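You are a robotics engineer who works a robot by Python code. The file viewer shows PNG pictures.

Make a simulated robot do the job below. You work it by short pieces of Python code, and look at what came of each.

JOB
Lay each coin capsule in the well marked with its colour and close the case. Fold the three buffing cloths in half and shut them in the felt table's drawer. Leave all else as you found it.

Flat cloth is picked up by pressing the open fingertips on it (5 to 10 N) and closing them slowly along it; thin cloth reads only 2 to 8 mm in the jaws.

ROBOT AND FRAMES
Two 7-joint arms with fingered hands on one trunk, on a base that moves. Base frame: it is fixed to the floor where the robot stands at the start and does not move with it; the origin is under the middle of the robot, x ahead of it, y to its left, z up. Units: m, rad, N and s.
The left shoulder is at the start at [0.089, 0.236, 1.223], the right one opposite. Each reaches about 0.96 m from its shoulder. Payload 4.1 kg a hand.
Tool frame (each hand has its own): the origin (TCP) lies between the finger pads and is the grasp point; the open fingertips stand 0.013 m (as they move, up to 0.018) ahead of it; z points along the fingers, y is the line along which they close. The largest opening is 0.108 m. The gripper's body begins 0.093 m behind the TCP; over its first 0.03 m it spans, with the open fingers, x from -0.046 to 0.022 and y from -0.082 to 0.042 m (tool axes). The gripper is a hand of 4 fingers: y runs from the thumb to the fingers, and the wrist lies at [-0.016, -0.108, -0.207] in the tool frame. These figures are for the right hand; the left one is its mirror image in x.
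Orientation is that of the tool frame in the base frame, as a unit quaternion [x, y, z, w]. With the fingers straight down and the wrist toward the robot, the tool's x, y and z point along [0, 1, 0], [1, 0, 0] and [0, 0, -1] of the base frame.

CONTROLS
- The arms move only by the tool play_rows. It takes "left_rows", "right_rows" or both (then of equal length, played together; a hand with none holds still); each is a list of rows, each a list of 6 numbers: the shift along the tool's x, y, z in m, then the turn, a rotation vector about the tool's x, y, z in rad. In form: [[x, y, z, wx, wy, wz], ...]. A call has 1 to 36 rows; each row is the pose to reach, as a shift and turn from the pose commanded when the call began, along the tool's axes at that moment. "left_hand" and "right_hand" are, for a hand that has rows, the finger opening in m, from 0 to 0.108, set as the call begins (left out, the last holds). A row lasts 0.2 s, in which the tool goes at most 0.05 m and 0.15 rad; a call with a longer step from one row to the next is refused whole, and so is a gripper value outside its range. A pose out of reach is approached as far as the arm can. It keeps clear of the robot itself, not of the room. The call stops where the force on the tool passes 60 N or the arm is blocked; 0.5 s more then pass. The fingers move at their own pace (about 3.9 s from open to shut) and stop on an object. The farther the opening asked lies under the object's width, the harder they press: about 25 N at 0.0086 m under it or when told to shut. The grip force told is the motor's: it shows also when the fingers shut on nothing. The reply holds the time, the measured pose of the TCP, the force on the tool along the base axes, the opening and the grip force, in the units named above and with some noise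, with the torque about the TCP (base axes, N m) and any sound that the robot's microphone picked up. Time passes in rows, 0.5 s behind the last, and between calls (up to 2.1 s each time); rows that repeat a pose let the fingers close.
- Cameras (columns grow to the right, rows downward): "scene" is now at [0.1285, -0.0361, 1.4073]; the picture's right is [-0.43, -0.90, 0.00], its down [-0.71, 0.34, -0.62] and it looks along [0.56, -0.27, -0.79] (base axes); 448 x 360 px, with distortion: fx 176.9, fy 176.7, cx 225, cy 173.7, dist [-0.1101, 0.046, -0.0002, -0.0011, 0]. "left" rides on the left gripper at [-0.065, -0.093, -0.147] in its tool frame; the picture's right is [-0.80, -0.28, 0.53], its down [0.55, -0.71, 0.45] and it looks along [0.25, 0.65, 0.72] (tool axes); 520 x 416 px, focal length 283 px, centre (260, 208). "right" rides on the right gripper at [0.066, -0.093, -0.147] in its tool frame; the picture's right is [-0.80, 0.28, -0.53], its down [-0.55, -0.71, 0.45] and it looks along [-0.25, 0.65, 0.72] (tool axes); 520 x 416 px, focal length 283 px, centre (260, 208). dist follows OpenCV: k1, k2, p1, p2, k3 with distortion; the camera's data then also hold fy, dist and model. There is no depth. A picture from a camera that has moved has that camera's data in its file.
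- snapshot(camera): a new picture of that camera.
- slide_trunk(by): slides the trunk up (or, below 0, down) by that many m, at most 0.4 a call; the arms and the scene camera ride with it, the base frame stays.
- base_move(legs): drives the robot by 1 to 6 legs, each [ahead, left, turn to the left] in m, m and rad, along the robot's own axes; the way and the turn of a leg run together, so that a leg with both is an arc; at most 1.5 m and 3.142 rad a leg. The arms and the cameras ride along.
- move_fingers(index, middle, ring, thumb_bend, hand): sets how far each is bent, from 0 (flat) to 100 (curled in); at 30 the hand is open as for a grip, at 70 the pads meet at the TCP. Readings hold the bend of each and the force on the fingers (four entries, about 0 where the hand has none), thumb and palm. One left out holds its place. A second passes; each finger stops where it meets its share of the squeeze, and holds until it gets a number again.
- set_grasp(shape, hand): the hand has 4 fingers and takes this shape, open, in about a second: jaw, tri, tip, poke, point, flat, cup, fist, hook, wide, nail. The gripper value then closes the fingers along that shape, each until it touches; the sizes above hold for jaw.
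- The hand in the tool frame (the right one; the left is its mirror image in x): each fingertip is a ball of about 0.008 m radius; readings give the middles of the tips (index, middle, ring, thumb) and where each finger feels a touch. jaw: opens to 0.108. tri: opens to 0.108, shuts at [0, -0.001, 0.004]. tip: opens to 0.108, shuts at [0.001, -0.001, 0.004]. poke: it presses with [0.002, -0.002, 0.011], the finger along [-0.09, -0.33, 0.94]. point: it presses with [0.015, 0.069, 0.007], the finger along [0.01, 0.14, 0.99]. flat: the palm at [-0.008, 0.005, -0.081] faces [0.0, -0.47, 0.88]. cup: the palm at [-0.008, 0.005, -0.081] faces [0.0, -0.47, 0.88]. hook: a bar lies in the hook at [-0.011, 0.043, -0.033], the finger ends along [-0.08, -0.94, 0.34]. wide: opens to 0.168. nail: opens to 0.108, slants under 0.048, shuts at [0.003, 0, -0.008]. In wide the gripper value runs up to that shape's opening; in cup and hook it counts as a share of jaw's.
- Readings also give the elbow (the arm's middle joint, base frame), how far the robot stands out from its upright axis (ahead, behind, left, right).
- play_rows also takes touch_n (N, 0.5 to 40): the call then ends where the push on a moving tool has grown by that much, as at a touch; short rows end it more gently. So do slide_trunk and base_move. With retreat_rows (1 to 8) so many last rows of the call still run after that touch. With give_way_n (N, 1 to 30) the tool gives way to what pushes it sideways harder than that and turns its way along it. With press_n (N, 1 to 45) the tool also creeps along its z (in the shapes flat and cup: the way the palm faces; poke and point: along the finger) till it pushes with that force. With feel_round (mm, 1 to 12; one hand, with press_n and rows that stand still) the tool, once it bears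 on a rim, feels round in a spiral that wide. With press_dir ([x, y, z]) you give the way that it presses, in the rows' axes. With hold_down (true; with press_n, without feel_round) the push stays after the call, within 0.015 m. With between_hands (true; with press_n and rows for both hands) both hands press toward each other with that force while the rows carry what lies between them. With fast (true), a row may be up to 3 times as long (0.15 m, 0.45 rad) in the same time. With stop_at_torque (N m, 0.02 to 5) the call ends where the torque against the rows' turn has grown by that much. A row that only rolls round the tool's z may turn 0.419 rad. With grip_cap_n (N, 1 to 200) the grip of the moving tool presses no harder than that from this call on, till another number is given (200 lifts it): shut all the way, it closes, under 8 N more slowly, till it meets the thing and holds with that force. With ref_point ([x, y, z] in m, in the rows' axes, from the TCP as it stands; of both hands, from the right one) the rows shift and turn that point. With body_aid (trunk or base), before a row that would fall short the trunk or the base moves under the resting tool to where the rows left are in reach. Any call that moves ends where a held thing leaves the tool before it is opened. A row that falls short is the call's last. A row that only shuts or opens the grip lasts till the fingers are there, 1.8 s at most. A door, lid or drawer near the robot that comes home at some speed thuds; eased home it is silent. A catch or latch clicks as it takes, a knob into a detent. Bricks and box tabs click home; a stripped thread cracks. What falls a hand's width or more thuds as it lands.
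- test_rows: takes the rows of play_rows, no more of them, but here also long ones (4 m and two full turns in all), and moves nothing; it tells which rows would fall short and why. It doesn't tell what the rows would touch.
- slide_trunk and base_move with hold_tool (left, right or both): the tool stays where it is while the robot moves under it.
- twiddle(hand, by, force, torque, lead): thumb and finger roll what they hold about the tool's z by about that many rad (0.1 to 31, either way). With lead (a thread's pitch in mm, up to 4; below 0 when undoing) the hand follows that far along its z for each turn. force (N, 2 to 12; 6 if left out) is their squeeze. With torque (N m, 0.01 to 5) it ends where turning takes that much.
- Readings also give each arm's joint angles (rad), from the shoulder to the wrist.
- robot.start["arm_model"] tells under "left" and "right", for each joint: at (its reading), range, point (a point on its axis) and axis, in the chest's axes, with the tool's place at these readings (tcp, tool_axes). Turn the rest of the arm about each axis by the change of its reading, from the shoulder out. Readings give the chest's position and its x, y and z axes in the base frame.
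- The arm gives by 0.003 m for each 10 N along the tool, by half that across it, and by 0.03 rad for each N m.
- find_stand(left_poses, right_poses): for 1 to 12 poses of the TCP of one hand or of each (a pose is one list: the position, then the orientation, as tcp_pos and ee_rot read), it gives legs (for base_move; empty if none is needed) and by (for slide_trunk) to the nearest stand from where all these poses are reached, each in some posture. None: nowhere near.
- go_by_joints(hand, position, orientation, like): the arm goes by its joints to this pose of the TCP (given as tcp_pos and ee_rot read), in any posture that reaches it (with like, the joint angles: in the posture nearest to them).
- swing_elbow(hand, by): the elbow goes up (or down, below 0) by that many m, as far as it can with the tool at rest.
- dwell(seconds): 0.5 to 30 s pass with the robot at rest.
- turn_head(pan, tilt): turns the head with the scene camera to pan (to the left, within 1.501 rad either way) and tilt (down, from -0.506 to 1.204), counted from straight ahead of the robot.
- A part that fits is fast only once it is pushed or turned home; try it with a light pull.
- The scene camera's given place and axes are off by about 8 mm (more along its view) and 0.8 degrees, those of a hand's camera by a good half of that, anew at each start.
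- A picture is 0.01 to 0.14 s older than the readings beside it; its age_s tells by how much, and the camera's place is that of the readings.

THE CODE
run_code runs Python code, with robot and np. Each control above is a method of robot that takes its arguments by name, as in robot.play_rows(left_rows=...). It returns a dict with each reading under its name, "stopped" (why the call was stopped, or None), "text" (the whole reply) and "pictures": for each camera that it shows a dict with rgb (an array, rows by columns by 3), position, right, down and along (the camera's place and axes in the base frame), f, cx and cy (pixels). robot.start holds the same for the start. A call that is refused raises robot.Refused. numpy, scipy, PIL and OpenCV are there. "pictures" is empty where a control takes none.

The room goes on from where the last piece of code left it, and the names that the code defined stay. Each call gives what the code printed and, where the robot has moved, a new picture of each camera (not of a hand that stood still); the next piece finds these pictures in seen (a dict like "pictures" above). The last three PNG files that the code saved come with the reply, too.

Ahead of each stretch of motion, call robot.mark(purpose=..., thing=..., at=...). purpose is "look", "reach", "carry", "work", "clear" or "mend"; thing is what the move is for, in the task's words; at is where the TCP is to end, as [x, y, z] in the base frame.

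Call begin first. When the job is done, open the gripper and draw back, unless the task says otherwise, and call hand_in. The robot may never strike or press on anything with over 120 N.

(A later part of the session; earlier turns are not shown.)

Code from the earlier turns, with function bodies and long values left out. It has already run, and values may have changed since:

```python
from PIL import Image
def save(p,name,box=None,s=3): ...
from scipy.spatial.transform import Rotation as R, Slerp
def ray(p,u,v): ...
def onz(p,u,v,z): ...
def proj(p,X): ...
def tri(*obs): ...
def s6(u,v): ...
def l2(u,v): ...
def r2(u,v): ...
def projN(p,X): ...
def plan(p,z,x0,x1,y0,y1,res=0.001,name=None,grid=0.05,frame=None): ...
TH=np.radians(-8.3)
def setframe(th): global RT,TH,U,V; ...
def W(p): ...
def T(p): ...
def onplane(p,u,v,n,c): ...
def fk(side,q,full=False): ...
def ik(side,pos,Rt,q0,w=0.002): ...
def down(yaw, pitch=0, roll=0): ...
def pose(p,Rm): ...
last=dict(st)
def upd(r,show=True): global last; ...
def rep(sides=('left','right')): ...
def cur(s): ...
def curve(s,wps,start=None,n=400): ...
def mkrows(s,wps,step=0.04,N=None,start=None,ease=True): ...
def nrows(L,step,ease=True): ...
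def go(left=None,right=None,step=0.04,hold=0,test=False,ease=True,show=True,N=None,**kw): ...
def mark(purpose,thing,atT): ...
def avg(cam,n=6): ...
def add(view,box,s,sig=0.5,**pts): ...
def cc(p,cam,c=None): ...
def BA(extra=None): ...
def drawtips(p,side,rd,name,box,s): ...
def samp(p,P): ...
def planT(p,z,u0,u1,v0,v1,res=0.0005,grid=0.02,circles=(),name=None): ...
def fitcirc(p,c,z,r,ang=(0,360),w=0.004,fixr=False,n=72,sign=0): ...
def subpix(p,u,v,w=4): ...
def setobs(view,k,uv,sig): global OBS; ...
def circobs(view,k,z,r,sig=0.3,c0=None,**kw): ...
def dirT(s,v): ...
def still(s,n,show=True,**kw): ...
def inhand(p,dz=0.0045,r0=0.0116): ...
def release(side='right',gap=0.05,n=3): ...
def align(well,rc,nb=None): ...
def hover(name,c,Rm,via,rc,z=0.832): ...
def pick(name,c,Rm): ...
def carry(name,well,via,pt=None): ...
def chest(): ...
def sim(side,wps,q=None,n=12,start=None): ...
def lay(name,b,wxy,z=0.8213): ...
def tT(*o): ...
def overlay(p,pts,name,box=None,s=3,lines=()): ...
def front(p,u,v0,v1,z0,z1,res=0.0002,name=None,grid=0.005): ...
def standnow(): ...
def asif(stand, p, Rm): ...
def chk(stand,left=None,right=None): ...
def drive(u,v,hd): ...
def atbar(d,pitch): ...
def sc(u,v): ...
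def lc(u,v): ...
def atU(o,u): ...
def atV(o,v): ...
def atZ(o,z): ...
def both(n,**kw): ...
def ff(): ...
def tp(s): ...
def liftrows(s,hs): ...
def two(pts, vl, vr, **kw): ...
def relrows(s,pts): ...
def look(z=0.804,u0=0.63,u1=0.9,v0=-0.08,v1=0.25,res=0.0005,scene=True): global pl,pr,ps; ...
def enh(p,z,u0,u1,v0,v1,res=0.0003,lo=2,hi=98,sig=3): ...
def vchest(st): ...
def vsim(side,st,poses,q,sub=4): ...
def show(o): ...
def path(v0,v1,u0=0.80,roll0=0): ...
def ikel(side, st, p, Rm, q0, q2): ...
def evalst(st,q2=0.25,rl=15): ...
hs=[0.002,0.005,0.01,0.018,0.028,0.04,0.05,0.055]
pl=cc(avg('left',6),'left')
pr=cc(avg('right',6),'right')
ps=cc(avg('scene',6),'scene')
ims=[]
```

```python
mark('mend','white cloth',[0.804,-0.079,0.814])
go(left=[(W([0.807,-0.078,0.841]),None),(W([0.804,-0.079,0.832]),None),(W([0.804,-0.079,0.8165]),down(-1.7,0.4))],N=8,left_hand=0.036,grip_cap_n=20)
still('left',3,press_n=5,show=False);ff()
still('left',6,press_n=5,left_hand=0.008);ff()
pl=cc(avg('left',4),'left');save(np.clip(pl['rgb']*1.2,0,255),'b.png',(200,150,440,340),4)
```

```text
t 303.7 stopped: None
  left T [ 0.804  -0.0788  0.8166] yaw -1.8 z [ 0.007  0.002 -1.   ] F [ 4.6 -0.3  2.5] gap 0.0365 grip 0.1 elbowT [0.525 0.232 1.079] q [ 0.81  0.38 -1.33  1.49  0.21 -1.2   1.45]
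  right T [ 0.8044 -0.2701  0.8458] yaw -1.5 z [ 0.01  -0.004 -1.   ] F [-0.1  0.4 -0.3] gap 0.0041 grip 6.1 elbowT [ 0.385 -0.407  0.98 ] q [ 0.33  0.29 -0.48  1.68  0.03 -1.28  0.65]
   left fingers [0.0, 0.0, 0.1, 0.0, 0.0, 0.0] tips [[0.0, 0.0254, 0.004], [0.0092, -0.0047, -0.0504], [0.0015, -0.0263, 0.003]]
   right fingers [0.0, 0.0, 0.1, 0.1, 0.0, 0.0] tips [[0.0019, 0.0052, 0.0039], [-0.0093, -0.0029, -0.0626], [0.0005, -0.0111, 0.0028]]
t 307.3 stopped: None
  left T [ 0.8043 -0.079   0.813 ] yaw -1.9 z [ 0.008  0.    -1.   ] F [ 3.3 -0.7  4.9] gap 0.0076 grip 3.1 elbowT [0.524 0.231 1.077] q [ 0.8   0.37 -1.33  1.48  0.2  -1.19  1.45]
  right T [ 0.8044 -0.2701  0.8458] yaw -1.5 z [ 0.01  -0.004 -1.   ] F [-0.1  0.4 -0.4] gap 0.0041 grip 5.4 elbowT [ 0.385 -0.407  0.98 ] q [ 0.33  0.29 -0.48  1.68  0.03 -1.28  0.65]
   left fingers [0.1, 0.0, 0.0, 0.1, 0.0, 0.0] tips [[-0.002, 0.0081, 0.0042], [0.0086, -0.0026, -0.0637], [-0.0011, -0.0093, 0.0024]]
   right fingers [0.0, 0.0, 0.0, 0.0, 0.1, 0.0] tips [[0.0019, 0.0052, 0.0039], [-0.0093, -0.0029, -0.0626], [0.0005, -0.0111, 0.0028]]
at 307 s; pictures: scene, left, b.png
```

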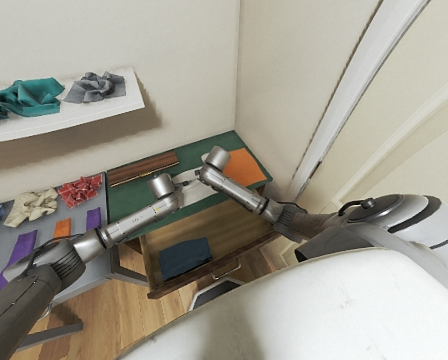

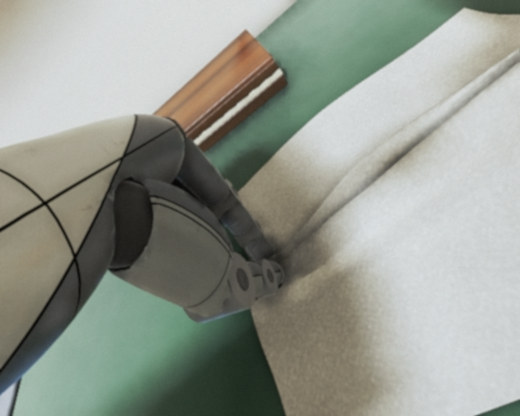

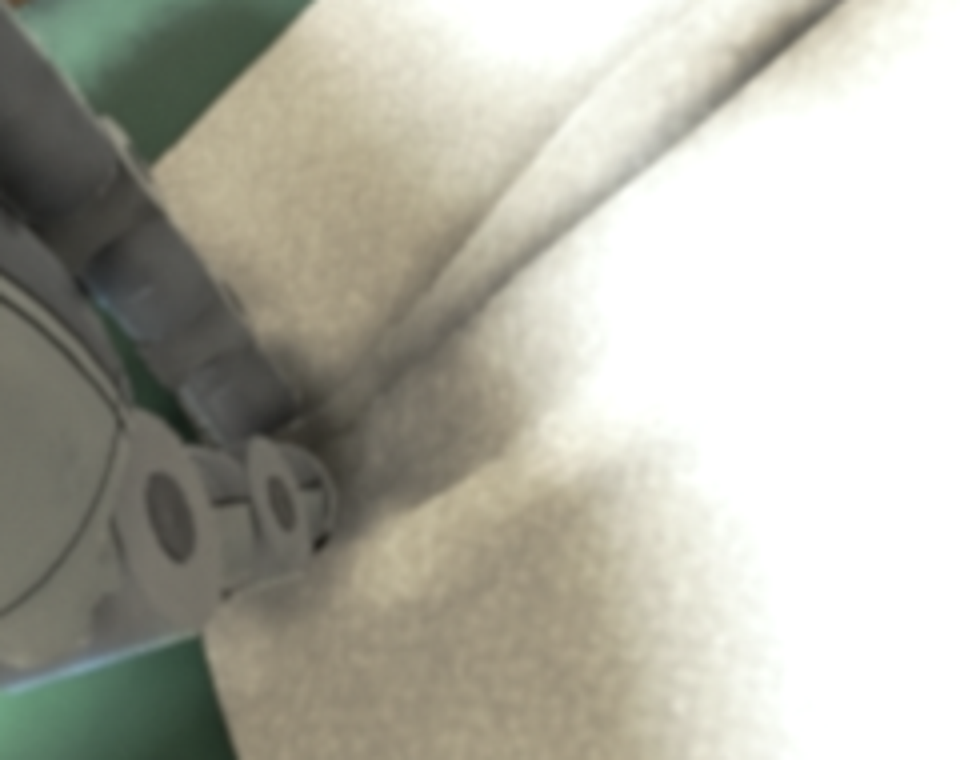

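```python
still('left',3,left_hand=0.0,grip_cap_n=5,show=False);ff()
upd(robot.play_rows(left_rows=liftrows('left',[0.002,0.005,0.01,0.017,0.025,0.032,0.035])));ff()
pl=cc(avg('left',4),'left');save(np.clip(pl['rgb']*1.1,0,255),'b.png',None,2)
```

```text
left fingers [0.0, 0.1, 0.0, 0.1, 0.1, 0.0] tips [[-0.0017, 0.0085, 0.0039], [0.0093, -0.003, -0.0611], [-0.0012, -0.0095, 0.0027]]
   right fingers [0.0, 0.0, 0.0, 0.1, 0.0, 0.0] tips [[0.0019, 0.0052, 0.0039], [-0.0093, -0.0029, -0.0626], [0.0005, -0.0111, 0.0028]]
t 310.3 stopped: None
  left T [ 0.804  -0.0792  0.8469] yaw -1.9 z [ 0.008  0.    -1.   ] F [ 2.6  0.1 -1.9] gap 0.0031 grip 5.4 elbowT [0.53  0.238 1.087] q [ 0.82  0.4  -1.29  1.57  0.24 -1.26  1.43]
  right T [ 0.8044 -0.2701  0.8458] yaw -1.5 z [ 0.01  -0.004 -1.   ] F [-0.   0.3 -0.4] gap 0.0041 grip 5.9 elbowT [ 0.385 -0.407  0.98 ] q [ 0.33  0.29 -0.48  1.68  0.03 -1.28  0.65]
   left fingers [0.0, 0.1, 0.0, 0.1, 0.0, 0.0] tips [[-0.0006, 0.0069, 0.0041], [0.0093, -0.003, -0.0611], [-0.0012, -0.0095, 0.0027]]
   right fingers [0.0, 0.1, 0.0, 0.0, 0.0, 0.0] tips [[0.0019, 0.0052, 0.0039], [-0.0093, -0.0029, -0.0626], [0.0005, -0.0111, 0.0028]]
at 310 s; pictures: scene, left, b.png
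```

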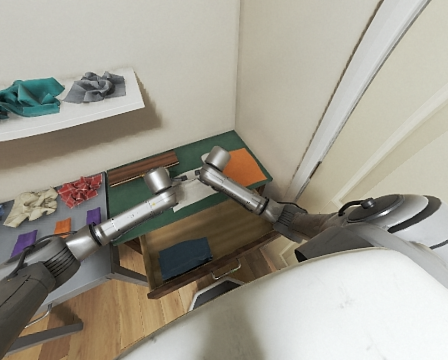

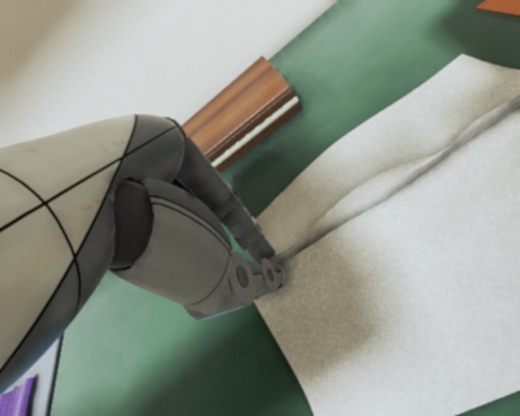

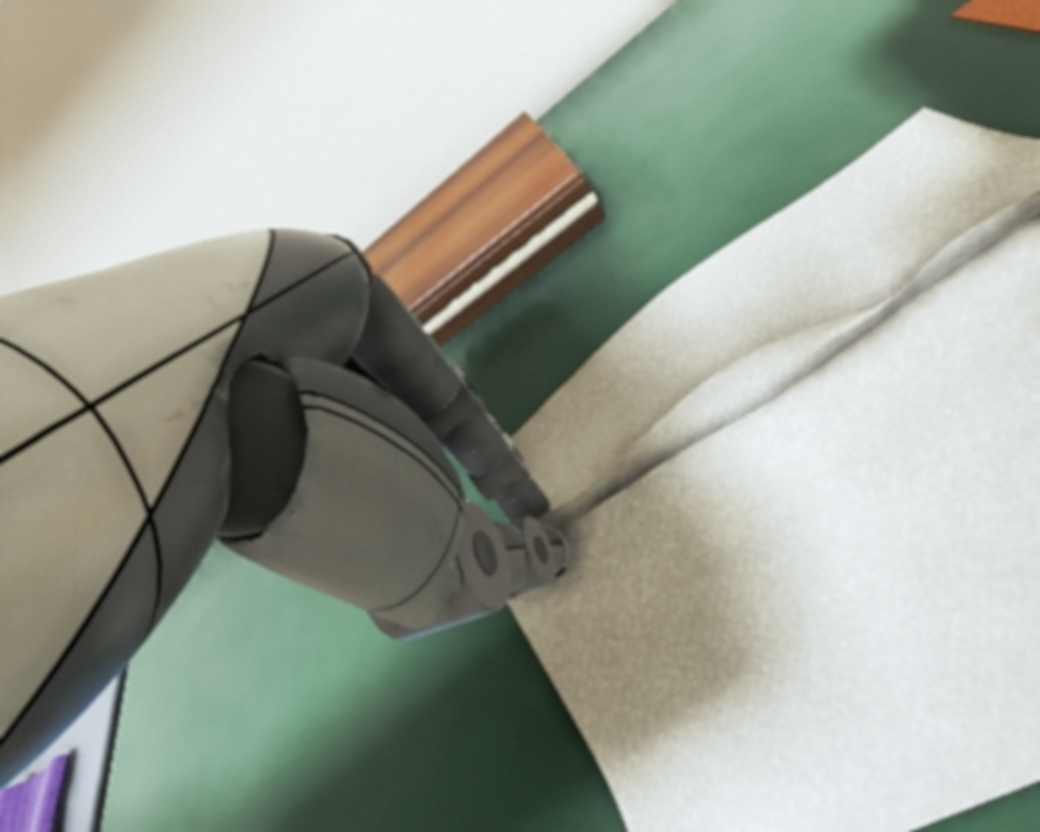

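```python
mark('carry','white cloth',[0.63,-0.088,0.835])
pts=[(0.80,0.89,2),(0.775,0.935,6),(0.70,0.943,11),(0.637,0.93,14),(0.62,0.885,13),(0.63,0.835,11)]
vl=[-0.0795,-0.081,-0.085,-0.088,-0.088,-0.088];vr=[v-0.191 for v in vl]
for s,v in(('left',vl),('right',vr)): show(sim(s,[(W([q[0],vv,q[1]]),down(0,q[2])) for q,vv in zip(pts,v)],n=5))
two(pts,vl,vr,N=22)
pl=cc(avg('left',3),'left');pr=cc(avg('right',3),'right');ps=cc(avg('scene',4),'scene')
Image.fromarray(np.vstack([front(p,0.628,-0.34,-0.02,0.68,0.86,0.0006,grid=0.01) for p in(pl,pr,ps)])).save('a.png')
```

```text
[ 0.85  0.43 -1.25  1.74  0.23 -1.43  1.46] err 0.0000 el [0.54  0.249 1.101] wr [ 0.672 -0.064  1.113]
   [ 0.8   0.45 -1.3   1.95  0.07 -1.59  1.53] err 0.0000 el [0.524 0.261 1.087] wr [ 0.598 -0.067  1.129]
   [ 0.72  0.44 -1.4   2.09 -0.11 -1.73  1.59] err 0.0000 el [0.5   0.261 1.061] wr [ 0.519 -0.07   1.118]
   [ 0.64  0.42 -1.51  2.08 -0.25 -1.75  1.65] err 0.0000 el [0.471 0.262 1.036] wr [ 0.469 -0.072  1.077]
   [ 0.6   0.42 -1.54  1.92 -0.25 -1.59  1.71] err 0.0000 el [0.458 0.263 1.027] wr [ 0.484 -0.072  1.018]
   [ 0.33  0.32 -0.46  1.86  0.05 -1.4   0.62] err 0.0000 el [ 0.389 -0.42   0.984] wr [ 0.673 -0.287  1.112]
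   [ 0.2   0.34 -0.48  2.1  -0.05 -1.43  0.64] err 0.0000 el [ 0.337 -0.432  0.969] wr [ 0.599 -0.29   1.129]
   [ 0.01  0.36 -0.54  2.27 -0.19 -1.38  0.65] err 0.0000 el [ 0.262 -0.441  0.958] wr [ 0.519 -0.294  1.118]
   [-0.16  0.37 -0.59  2.28 -0.31 -1.23  0.68] err 0.0000 el [ 0.191 -0.443  0.959] wr [ 0.469 -0.295  1.077]
   [-0.17  0.35 -0.58  2.09 -0.32 -1.08  0.72] err 0.0000 el [ 0.185 -0.436  0.958] wr [ 0.484 -0.295  1.017]
t 315.2 stopped: None
  left T [ 0.6301 -0.0887  0.8343] yaw 0.4 z [ 0.189  0.    -0.982] F [ 0.6 -1.1  1.7] gap 0.0031 grip 4.9 elbowT [0.462 0.262 1.03 ] q [ 0.62  0.42 -1.56  1.92 -0.24 -1.6   1.74]
  right T [ 0.6297 -0.2795  0.8348] yaw -0.1 z [ 0.196  0.001 -0.981] F [0.6 1.2 0. ] gap 0.004 grip 6.3 elbowT [ 0.18  -0.433  0.958] q [-0.18  0.35 -0.58  2.09 -0.33 -1.07  0.72]
at 315 s; pictures: scene, right, left, a.png
```

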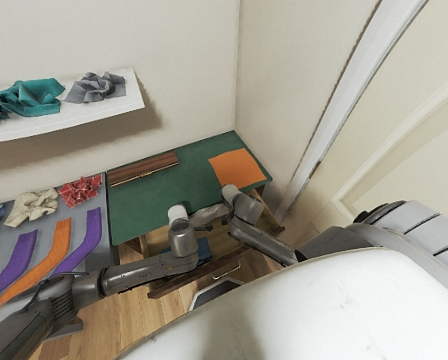

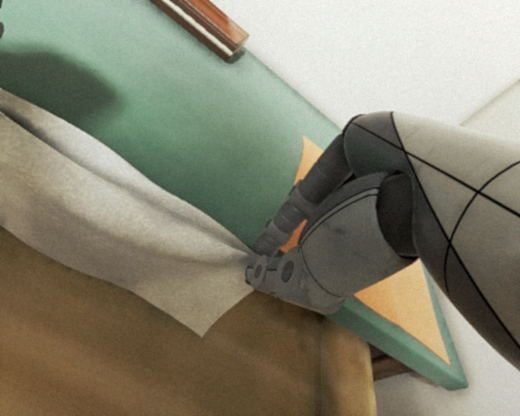

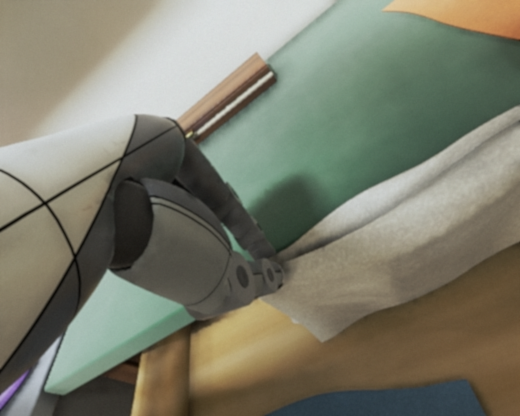

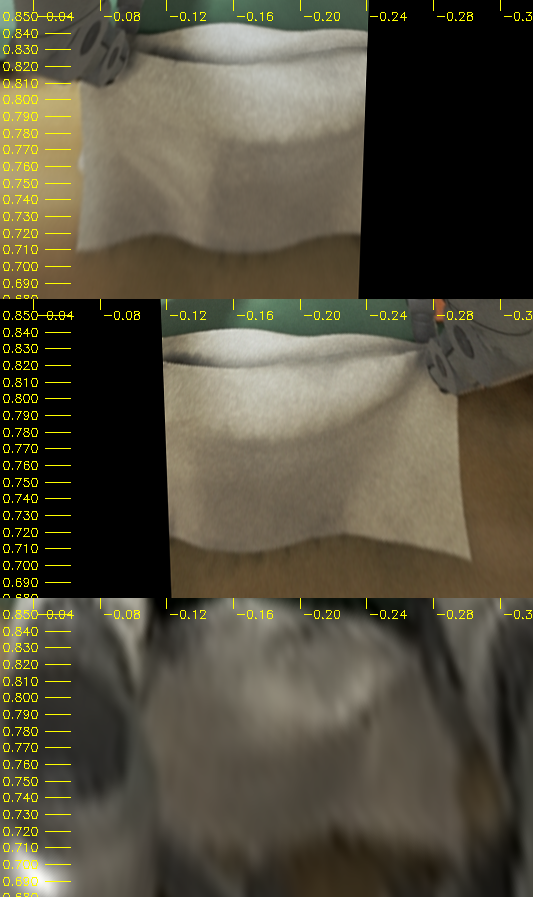

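```python
mark('carry','white cloth',[0.486,-0.0885,0.719])
two([(0.60,0.815,10),(0.565,0.786,6),(0.53,0.752,1),(0.503,0.727,-4),(0.486,0.719,-8)],-0.0885,-0.2795,N=18)
look(0.696,0.44,0.68,-0.34,-0.02,0.0006)
```

```text
t 319.5 stopped: None
  left T [ 0.4859 -0.0878  0.7191] yaw -0.1 z [-0.142  0.004 -0.99 ] F [ 3.3 -0.6  1.4] gap 0.0031 grip 4.9 elbowT [0.391 0.261 0.988] q [ 0.42  0.38 -1.66  1.85 -0.13 -1.52  1.78]
  right T [ 0.4858 -0.2803  0.7199] yaw 0.2 z [-0.147 -0.002 -0.989] F [0.  0.  0.6] gap 0.0016 grip 5.9 elbowT [ 0.104 -0.437  0.976] q [-0.37  0.37 -0.65  2.02 -0.25 -1.1   0.71]
at 320 s; pictures: scene, right, left, a.png, b.png
```

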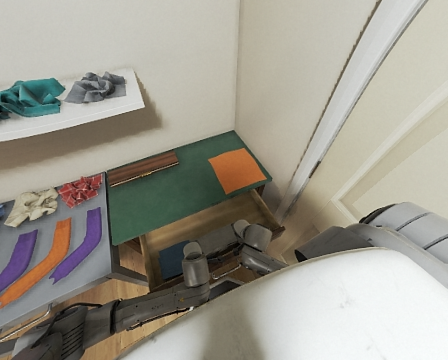

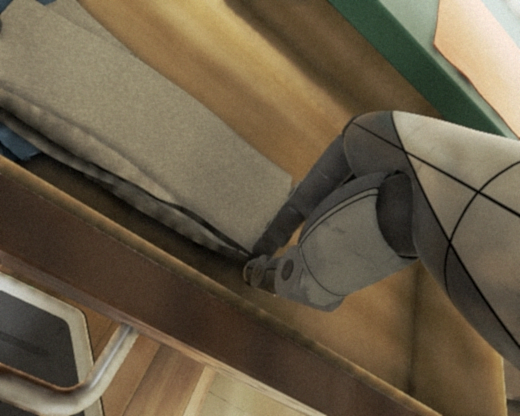

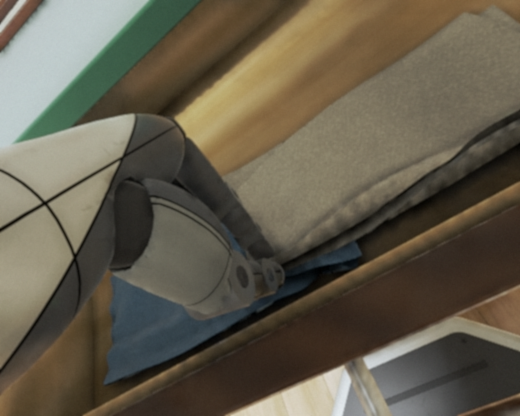

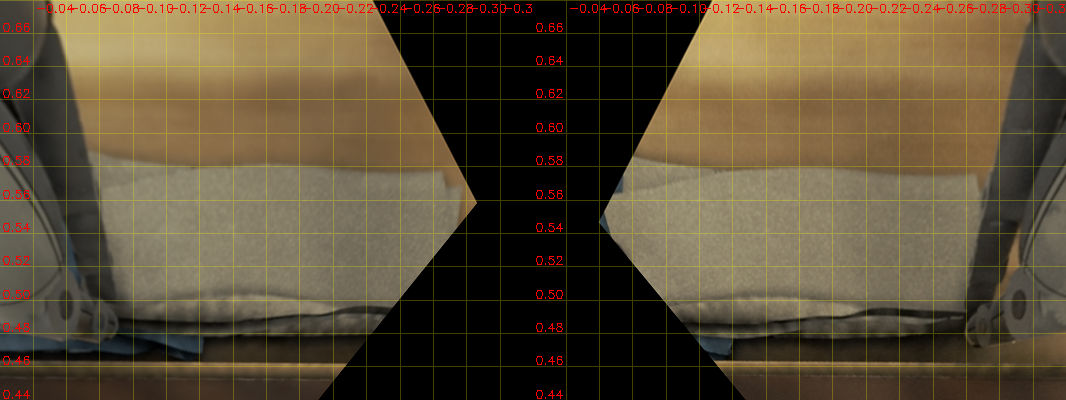

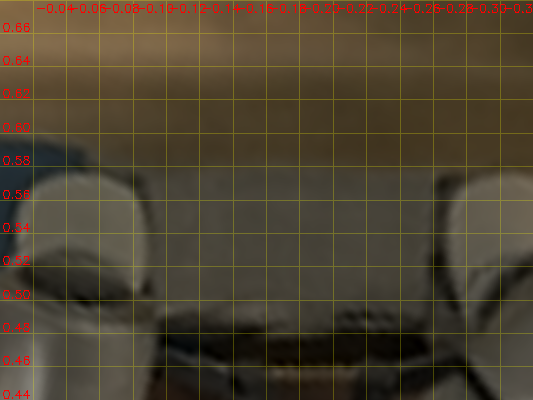

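```python
mark('clear','white cloth',[0.535,-0.0885,0.815])
both(3,left_hand=0.024,right_hand=0.024,grip_cap_n=20)
two([(0.488,0.738,-8),(0.505,0.777,-2),(0.535,0.815,6)],-0.0885,-0.2795,N=7)
look(0.697,0.42,0.66,-0.34,-0.02,0.0006)
pl=cc(avg('left',8),'left');pr=cc(avg('right',8),'right')
Image.fromarray(np.hstack([np.clip(pl['rgb'][190:416,250:520]*1.5,0,255),np.clip(pr['rgb'][190:416,0:270]*1.5,0,255)]).astype(np.uint8)).resize((1350,565),Image.BICUBIC).save('c.png')
```

```text
t 323.2 stopped: None
  left T [ 0.5351 -0.0889  0.8157] yaw 0.0 z [ 0.106 -0.002 -0.994] F [1.  1.2 0.1] gap 0.0268 grip 0.0 elbowT [0.421 0.264 1.004] q [ 0.51  0.4  -1.66  2.02 -0.3  -1.71  1.76]
  right T [ 0.5349 -0.2793  0.8151] yaw -0.2 z [ 0.105  0.002 -0.995] F [-0.5 -1.2 -0.2] gap 0.0259 grip 0.2 elbowT [ 0.102 -0.439  0.977] q [-0.38  0.38 -0.64  2.2  -0.39 -1.08  0.73]
at 323 s; pictures: scene, right, left, a.png, b.png, c.png
```

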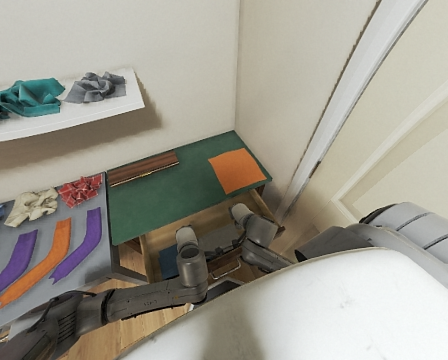

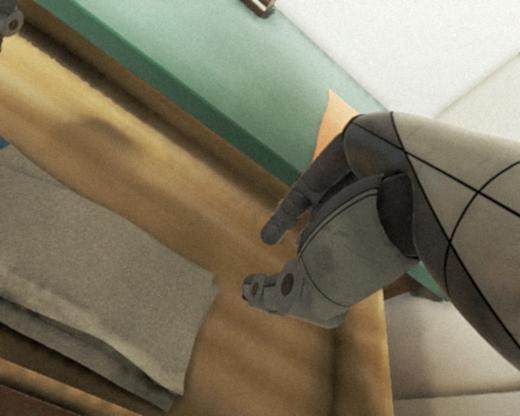

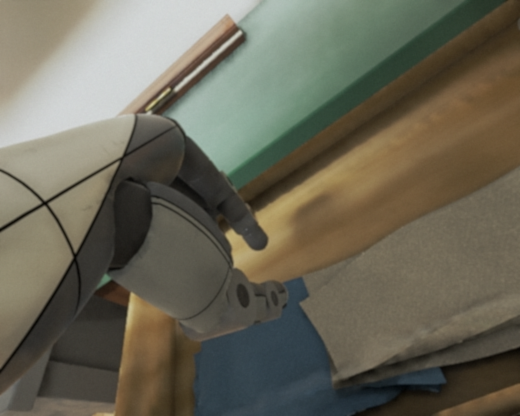

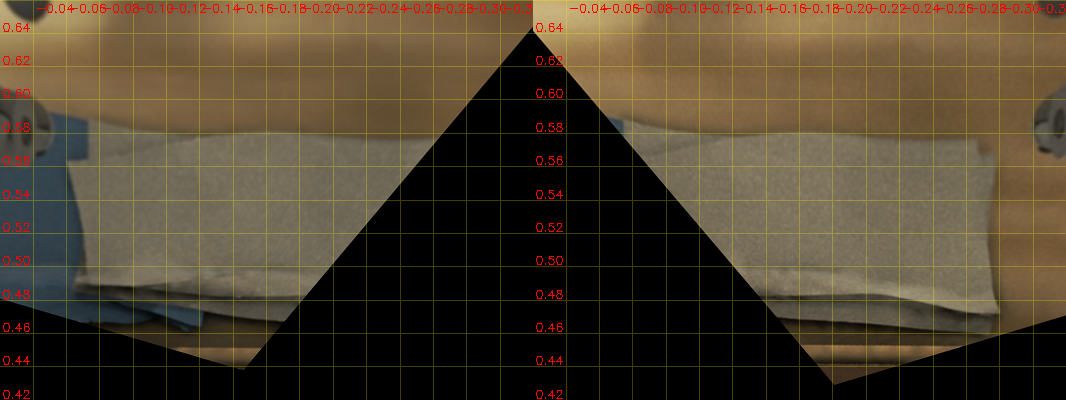

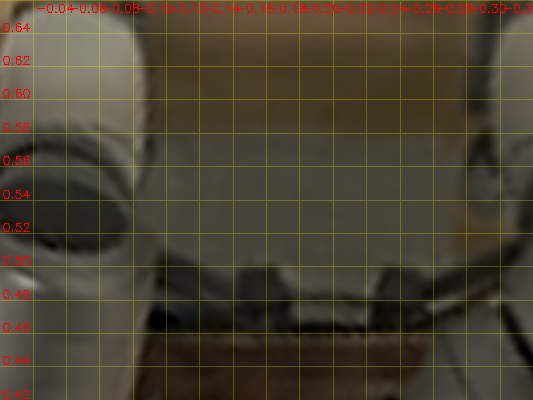

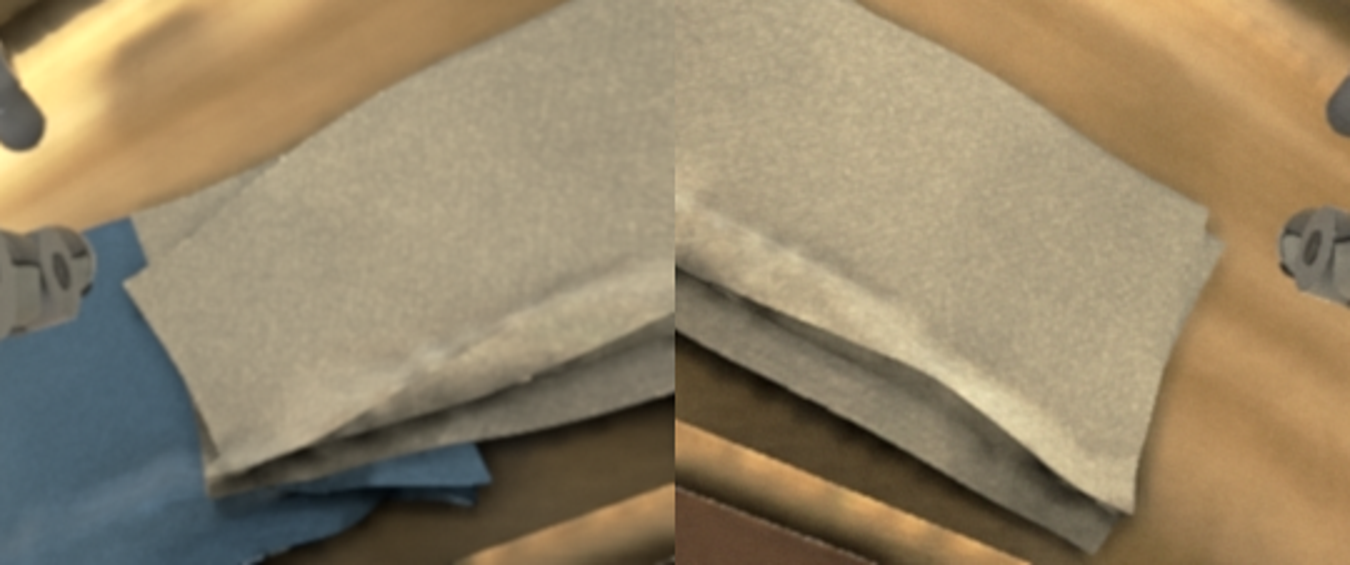

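```python
c,h=standnow();st=(*T(c)[:2],np.degrees(h-TH),c[2]);print(st)
qL=np.array(last['left_joint angles']);qR=np.array(last['right_joint angles'])
tgt=([0.775,-0.505,0.885],down(-1.7,2,-15))
qT=ikel('right',st,*tgt,qR,0.28);print(np.round(qT,2))
cc_,A=vchest(st)
for f in np.linspace(0,1,9):
    p,Rq,pts,_=fk('right',qR+(qT-qR)*f,True);print(round(f,2),np.round(T(A@p+cc_),3),'z',np.round(T(A@Rq[:,2]),2),'el',np.round(T(A@pts[3]+cc_),3),'wr',np.round(T(A@pts[5]+cc_),3))
PR=[([0.803,-0.526,0.814],down(-1.7,1,-15)),([0.79,-0.51,0.90],down(-1,3,-13)),([0.70,-0.45,0.943],down(0,11,-8)),([0.625,-0.425,0.90],down(0,13,-5)),([0.63,-0.422,0.835],down(0,11,-5)),([0.486,-0.422,0.719],down(0,-8,-5)),([0.535,-0.42,0.815],down(0,6,-5))]
show(vsim('right',st,PR,qT))
PL=[([0.70,-0.25,0.87],down(0,3,-10)),([0.81,-0.336,0.814],down(-1.7,0,-15))]+[([p[0],p[1]+0.19,p[2]],Rm) for p,Rm in PR[1:]]
print();show(vsim('left',st,PL,qL))
```

```text
(np.float64(0.15968171526598454), np.float64(-0.08180580547683054), np.float64(0.06699206999300746), np.float64(1.3213))
[ 0.22  0.28  0.02  1.75 -0.   -1.3   0.02]
0.0 [ 0.534 -0.279  0.818] z [ 0.11  0.   -0.99] el [ 0.103 -0.439  0.977] wr [ 0.404 -0.295  1.012]
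0.12 [ 0.572 -0.313  0.816] z [ 0.11 -0.08 -0.99] el [ 0.133 -0.439  0.968] wr [ 0.441 -0.313  1.01 ]
0.25 [ 0.609 -0.347  0.819] z [ 0.11 -0.15 -0.98] el [ 0.164 -0.439  0.961] wr [ 0.479 -0.333  1.013]
0.38 [ 0.643 -0.38   0.825] z [ 0.1  -0.2  -0.97] el [ 0.195 -0.438  0.957] wr [ 0.515 -0.353  1.019]
0.5 [ 0.675 -0.411  0.835] z [ 0.09 -0.24 -0.97] el [ 0.226 -0.436  0.955] wr [ 0.549 -0.375  1.028]
0.62 [ 0.704 -0.439  0.846] z [ 0.07 -0.27 -0.96] el [ 0.256 -0.433  0.956] wr [ 0.581 -0.397  1.041]
0.75 [ 0.73  -0.465  0.858] z [ 0.05 -0.28 -0.96] el [ 0.287 -0.43   0.959] wr [ 0.61  -0.42   1.054]
0.88 [ 0.754 -0.487  0.872] z [ 0.04 -0.28 -0.96] el [ 0.317 -0.427  0.963] wr [ 0.637 -0.442  1.07 ]
1.0 [ 0.775 -0.505  0.885] z [ 0.03 -0.26 -0.97] el [ 0.346 -0.422  0.97 ] wr [ 0.661 -0.464  1.085]
   [ 0.26  0.29  0.02  1.47  0.01 -1.08  0.02] err 0.0000 el [ 0.362 -0.423  0.976] wr [ 0.692 -0.485  1.016]
   [ 0.25  0.3   0.05  1.74  0.06 -1.3   0.01] err 0.0000 el [ 0.359 -0.431  0.978] wr [ 0.672 -0.477  1.099]
   [ 0.02  0.2   0.03  2.17  0.05 -1.36  0.04] err 0.0000 el [ 0.269 -0.399  0.948] wr [ 0.554 -0.437  1.126]
   [-0.23  0.12 -0.01  2.28  0.03 -1.19  0.01] err 0.0000 el [ 0.168 -0.364  0.944] wr [ 0.473 -0.423  1.078]
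   [-0.25  0.08 -0.02  2.11  0.01 -1.04 -0.02] err 0.0000 el [ 0.162 -0.351  0.944] wr [ 0.484 -0.42   1.018]
   [-0.46  0.08 -0.07  2.02  0.01 -1.07 -0.06] err 0.0000 el [ 0.08  -0.341  0.965] wr [ 0.408 -0.42   0.94 ]
   [-0.46  0.08 -0.06  2.23  0.02 -1.04 -0.05] err 0.0000 el [ 0.08  -0.341  0.966] wr [ 0.406 -0.418  1.01 ]

   [ 0.79  0.1  -1.37  1.57  0.07 -1.41  1.69] err 0.0000 el [0.508 0.132 1.053] wr [ 0.581 -0.198  1.065]
   [ 0.97 -0.22 -1.36  0.71  0.29 -0.83  1.61] err 0.0001 el [ 0.511 -0.     1.103] wr [ 0.704 -0.264  1.01 ]
   [ 0.98 -0.06 -1.3   1.18  0.22 -1.18  1.63] err 0.0000 el [0.539 0.056 1.106] wr [ 0.673 -0.256  1.092]
   [ 0.87  0.09 -1.38  1.68  0.   -1.59  1.7 ] err 0.0000 el [0.528 0.119 1.076] wr [ 0.555 -0.215  1.121]
   [ 0.76  0.1  -1.54  1.78 -0.15 -1.71  1.77] err 0.0000 el [0.495 0.134 1.041] wr [ 0.474 -0.201  1.075]
   [ 0.71  0.1  -1.59  1.63 -0.16 -1.56  1.83] err 0.0000 el [0.481 0.139 1.029] wr [ 0.485 -0.198  1.015]
   [ 0.49  0.06 -1.68  1.56 -0.05 -1.48  1.88] err 0.0000 el [0.406 0.137 0.981] wr [ 0.407 -0.198  0.937]
   [ 0.59  0.08 -1.67  1.74 -0.2  -1.68  1.86] err 0.0000 el [0.44  0.139 0.999] wr [ 0.406 -0.196  1.007]
at 323 s; pictures: none, as the robot has not moved
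```

```python
tgt=([0.755,-0.495,0.905],down(-1.7,3,-15))
qT=ikel('right',st,*tgt,qR,0.27);print(np.round(qT,2))
print([np.round(T(A@fk('right',qR+(qT-qR)*f)[0]+cc_),3).tolist() for f in(0.25,0.375,0.5)])
mark('reach','orange cloth',[0.803,-0.526,0.814])
upd(robot.go_by_joints(hand='right',position=[float(x) for x in W(tgt[0])],orientation=[float(x) for x in R.from_matrix(tgt[1]).as_quat()],like=[float(x) for x in qT]))
pr=cc(avg('right',4),'right');ps=cc(avg('scene',6),'scene')
Image.fromarray(np.hstack([planT(p,0.8022,0.64,0.96,-0.60,-0.28,0.0006,grid=0.02) for p in(pr,ps)])).save('a.png');save(pr,'b.png',None,2)
```

```text
[ 0.18  0.27  0.02  1.86 -0.01 -1.36  0.03]
[[0.605, -0.345, 0.827], [0.637, -0.376, 0.836], [0.666, -0.405, 0.848]]
t 324.9 stopped: None
  left T [ 0.5345 -0.0891  0.8156] yaw 0.0 z [ 0.106 -0.002 -0.994] F [1.8 1.  0.1] gap 0.0268 grip 0.1 elbowT [0.421 0.264 1.004] q [ 0.5   0.4  -1.66  2.02 -0.3  -1.71  1.76]
  right T [ 0.7549 -0.495   0.9046] yaw -1.9 z [ 0.042 -0.259 -0.965] F [-1.4  0.4 -0.1] gap 0.0259 grip 0.0 elbowT [ 0.329 -0.42   0.964] q [ 0.18  0.27  0.02  1.88 -0.02 -1.37  0.03]
at 325 s; pictures: scene, right, a.png, b.png
```

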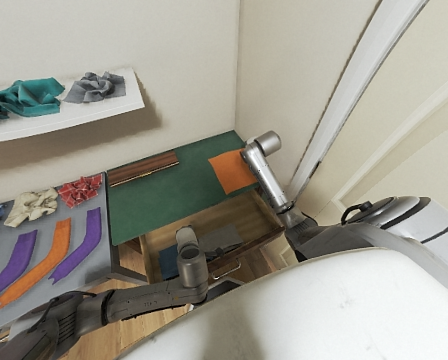

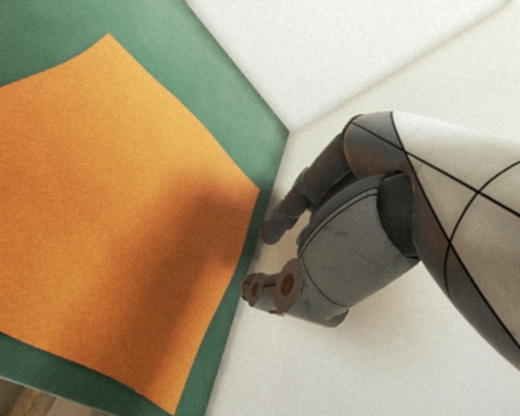

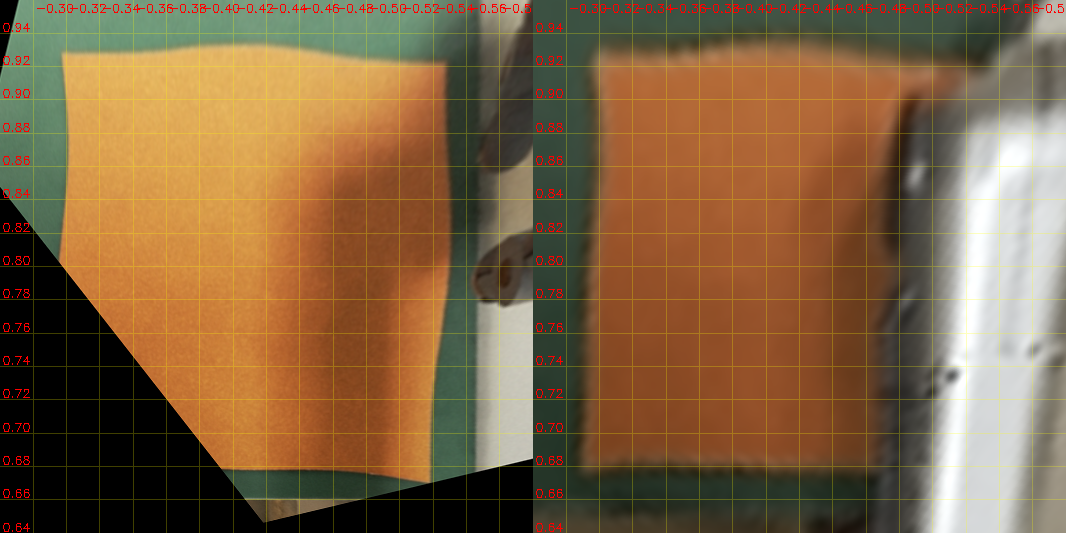

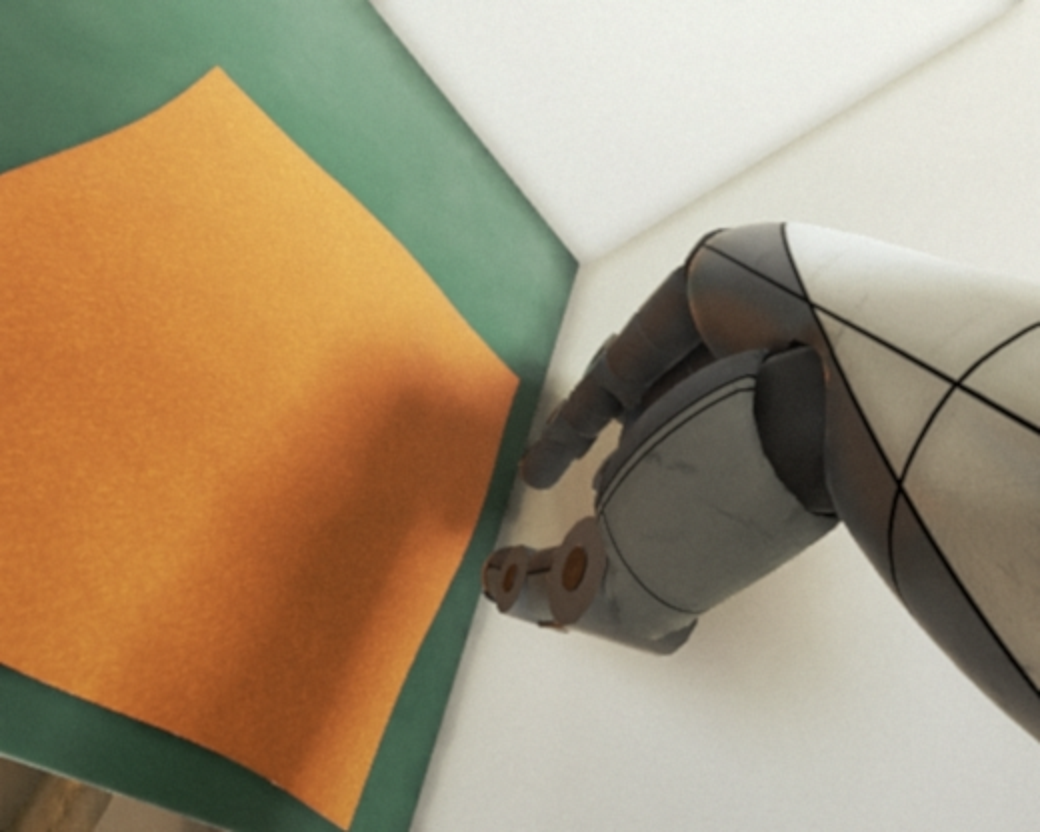

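```python
L=[(W([0.60,-0.16,0.848]),down(0,6,-5)),(W([0.72,-0.27,0.868]),down(-1,3,-12)),(W([0.797,-0.33,0.846]),down(-1.7,0,-15)),(W([0.807,-0.336,0.8165]),down(-1.7,-0.2,-15))]
Rr=[(W([0.785,-0.515,0.872]),down(-1.7,2,-15)),(W([0.80,-0.525,0.84]),down(-1.7,1,-15)),(W([0.802,-0.526,0.8165]),down(-1.7,1,-15))]
for s,w in(('left',L),('right',Rr)): show(sim(s,w,n=4))
r=go(left=L,right=Rr,N=17,test=True)
```

```text
[ 0.62  0.28 -1.53  1.91 -0.16 -1.63  1.74] err 0.0000 el [0.461 0.211 1.017] wr [ 0.47  -0.125  1.04 ]
   [ 0.73  0.16 -1.42  1.68 -0.02 -1.46  1.71] err 0.0000 el [0.495 0.158 1.039] wr [ 0.547 -0.176  1.054]
   [ 0.86  0.02 -1.33  1.35  0.14 -1.23  1.66] err 0.0000 el [0.522 0.094 1.072] wr [ 0.633 -0.226  1.061]
   [ 0.97 -0.2  -1.36  0.76  0.28 -0.85  1.61] err 0.0001 el [0.514 0.006 1.101] wr [ 0.702 -0.264  1.013]
   [ 0.21  0.29  0.03  1.77  0.   -1.3   0.03] err 0.0000 el [ 0.343 -0.425  0.969] wr [ 0.657 -0.466  1.087]
   [ 0.24  0.29  0.03  1.66  0.01 -1.23  0.02] err 0.0000 el [ 0.353 -0.427  0.973] wr [ 0.674 -0.475  1.068]
   [ 0.26  0.3   0.02  1.56  0.02 -1.17  0.02] err 0.0000 el [ 0.362 -0.428  0.977] wr [ 0.689 -0.483  1.046]
   [ 0.26  0.29  0.02  1.48  0.01 -1.09  0.02] err 0.0000 el [ 0.362 -0.424  0.975] wr [ 0.691 -0.485  1.019]
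17 rows; every row is in reach
left fingertips at the last pose, as now bent (base frame): [[0.77, -0.453, 0.813], [0.75, -0.426, 0.864], [0.751, -0.407, 0.867], [0.73, -0.445, 0.814]]
right fingertips at the last pose, as now bent (base frame): [[0.738, -0.641, 0.813], [0.714, -0.631, 0.868], [0.707, -0.645, 0.882], [0.697, -0.634, 0.814]]
at 325 s; pictures: scene
```

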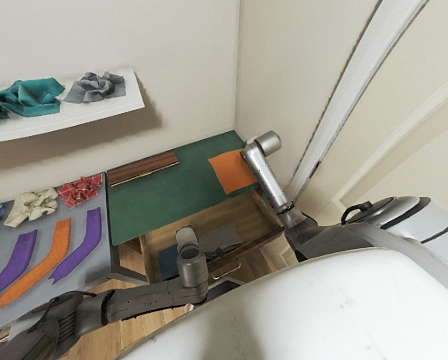

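```python
mark('reach','orange cloth',[0.807,-0.336,0.814])
go(left=L,right=Rr,N=17,left_hand=0.054,right_hand=0.054);ff()
look(0.8022,0.66,0.96,-0.58,-0.28,0.0006,scene=False)
```

```text
t 328.7 stopped: None
  left T [ 0.8074 -0.3362  0.8167] yaw -1.6 z [-0.009 -0.255 -0.967] F [1.8 0.2 2.2] gap 0.0545 grip 0.0 elbowT [0.54  0.018 1.125] q [ 1.08 -0.14 -1.59  0.84  0.43 -0.84  1.8 ]
  right T [ 0.8025 -0.5264  0.8163] yaw -1.4 z [ 0.008 -0.262 -0.965] F [0.2 0.7 0.6] gap 0.0535 grip 0.0 elbowT [ 0.358 -0.425  0.974] q [ 0.25  0.29  0.02  1.51  0.01 -1.1   0.02]
   left fingers [0.0, 0.0, 0.0, 0.1, 0.1, 0.0] tips [[0.0003, 0.0349, 0.0039], [0.0087, -0.004, -0.0505], [0.0019, -0.0359, 0.0026]]
   right fingers [0.1, 0.1, 0.0, 0.0, 0.0, 0.0] tips [[-0.0009, 0.0336, 0.0045], [-0.0092, -0.0037, -0.0504], [-0.0038, -0.0351, 0.0027]]
at 329 s; pictures: scene, right, left, a.png
```

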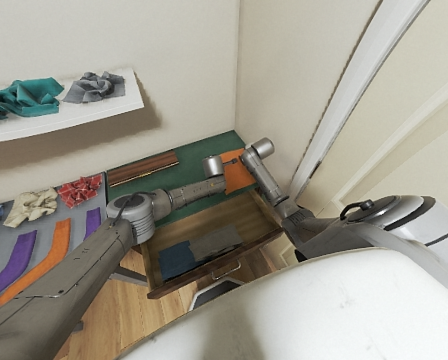

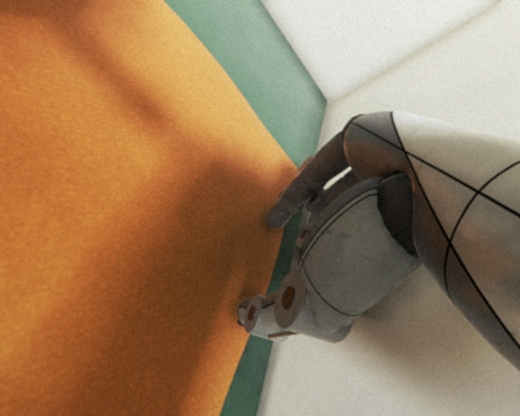

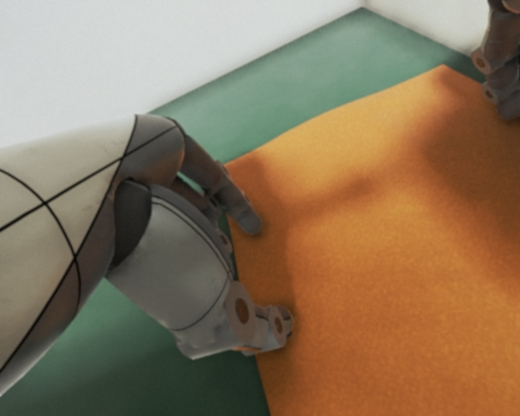

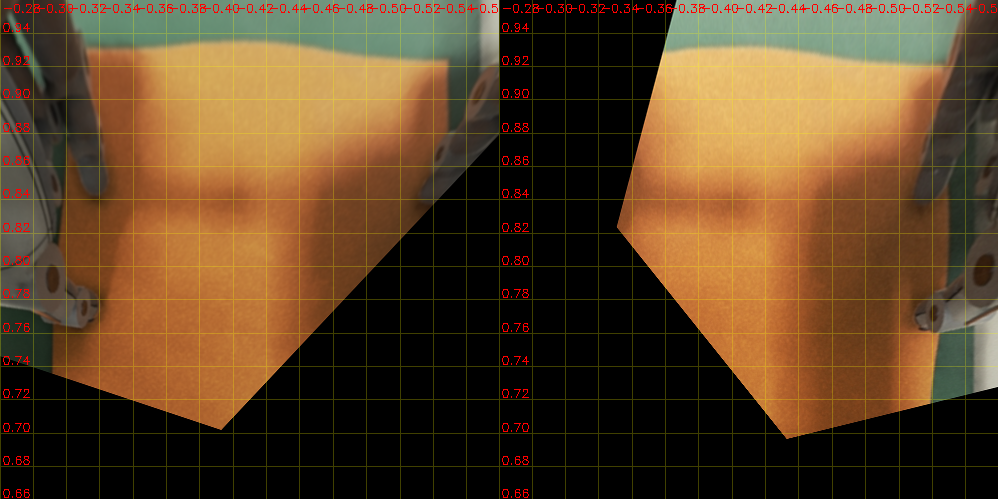

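```python
rep();print(last['time'],last['left_finger_gap'],last['right_finger_gap'])
assert last['left_finger_gap']>0.05 and last['right_finger_gap']>0.05
pd=[float(x) for x in (np.array(dirT('left',[0,0,-1]))+np.array(dirT('right',[0,0,-1])))/2];print(np.round(pd,3))
both(4,press_n=6,press_dir=pd);rep();ff()
both(9,press_n=6,press_dir=pd,left_hand=0.008,right_hand=0.008,grip_cap_n=20);rep();ff()
look(0.8022,0.66,0.96,-0.58,-0.28,0.0006,scene=False)
save(pl,'b.png',None,2);save(pr,'c.png',None,2)
```

```text
t 328.7 stopped: None
  left T [ 0.8074 -0.3362  0.8167] yaw -1.6 z [-0.009 -0.255 -0.967] F [1.8 0.2 2.2] gap 0.0545 grip 0.0 elbowT [0.54  0.018 1.125] q [ 1.08 -0.14 -1.59  0.84  0.43 -0.84  1.8 ]
  right T [ 0.8025 -0.5264  0.8163] yaw -1.4 z [ 0.008 -0.262 -0.965] F [0.2 0.7 0.6] gap 0.0535 grip 0.0 elbowT [ 0.358 -0.425  0.974] q [ 0.25  0.29  0.02  1.51  0.01 -1.1   0.02]
328.7 0.0545 0.0535
[ 0.258 -0.007  0.966]
t 329.8 stopped: None
  left T [ 0.8071 -0.3362  0.8138] yaw -1.6 z [-0.009 -0.255 -0.967] F [3.3 0.9 4.4] gap 0.0544 grip 0.0 elbowT [0.537 0.016 1.124] q [ 1.08 -0.15 -1.59  0.82  0.43 -0.83  1.79]
  right T [ 0.8027 -0.5262  0.8125] yaw -1.4 z [ 0.009 -0.265 -0.964] F [-0.8 -0.8  6.4] gap 0.0536 grip 0.1 elbowT [ 0.359 -0.424  0.974] q [ 0.25  0.29  0.01  1.49  0.   -1.08  0.02]
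   left fingers [0.0, 0.1, 0.1, 0.0, 0.0, 0.1] tips [[0.0003, 0.0349, 0.0039], [0.0087, -0.004, -0.0505], [0.0025, -0.0354, 0.0036]]
   right fingers [2.1, 0.1, 0.0, 0.0, 3.7, 0.0] tips [[-0.0009, 0.0336, 0.0045], [-0.0092, -0.0037, -0.0504], [-0.0038, -0.0351, 0.0027]]
t 334.0 stopped: None
  left T [ 0.8083 -0.3363  0.8137] yaw -1.6 z [-0.007 -0.256 -0.967] F [4.3 3.9 7.6] gap 0.0083 grip 0.0 elbowT [0.537 0.014 1.124] q [ 1.08 -0.16 -1.59  0.81  0.43 -0.83  1.79]
  right T [ 0.803  -0.5256  0.8137] yaw -1.4 z [ 0.011 -0.265 -0.964] F [0.5 0.1 6.5] gap 0.0005 grip 0.3 elbowT [ 0.359 -0.424  0.974] q [ 0.25  0.29  0.02  1.49  0.   -1.08  0.02]
   left fingers [0.2, 0.1, 0.0, 0.0, 2.3, 0.1] tips [[-0.0009, 0.0121, 0.0052], [0.0092, -0.0036, -0.0496], [0.0004, -0.013, 0.0042]]
   right fingers [1.7, 0.2, 0.0, 0.0, 4.6, 0.0] tips [[0.0017, 0.0029, 0.0042], [-0.0092, -0.0037, -0.0511], [0.001, -0.0108, 0.0031]]
at 334 s; pictures: scene, right, left, a.png, b.png, c.png
```

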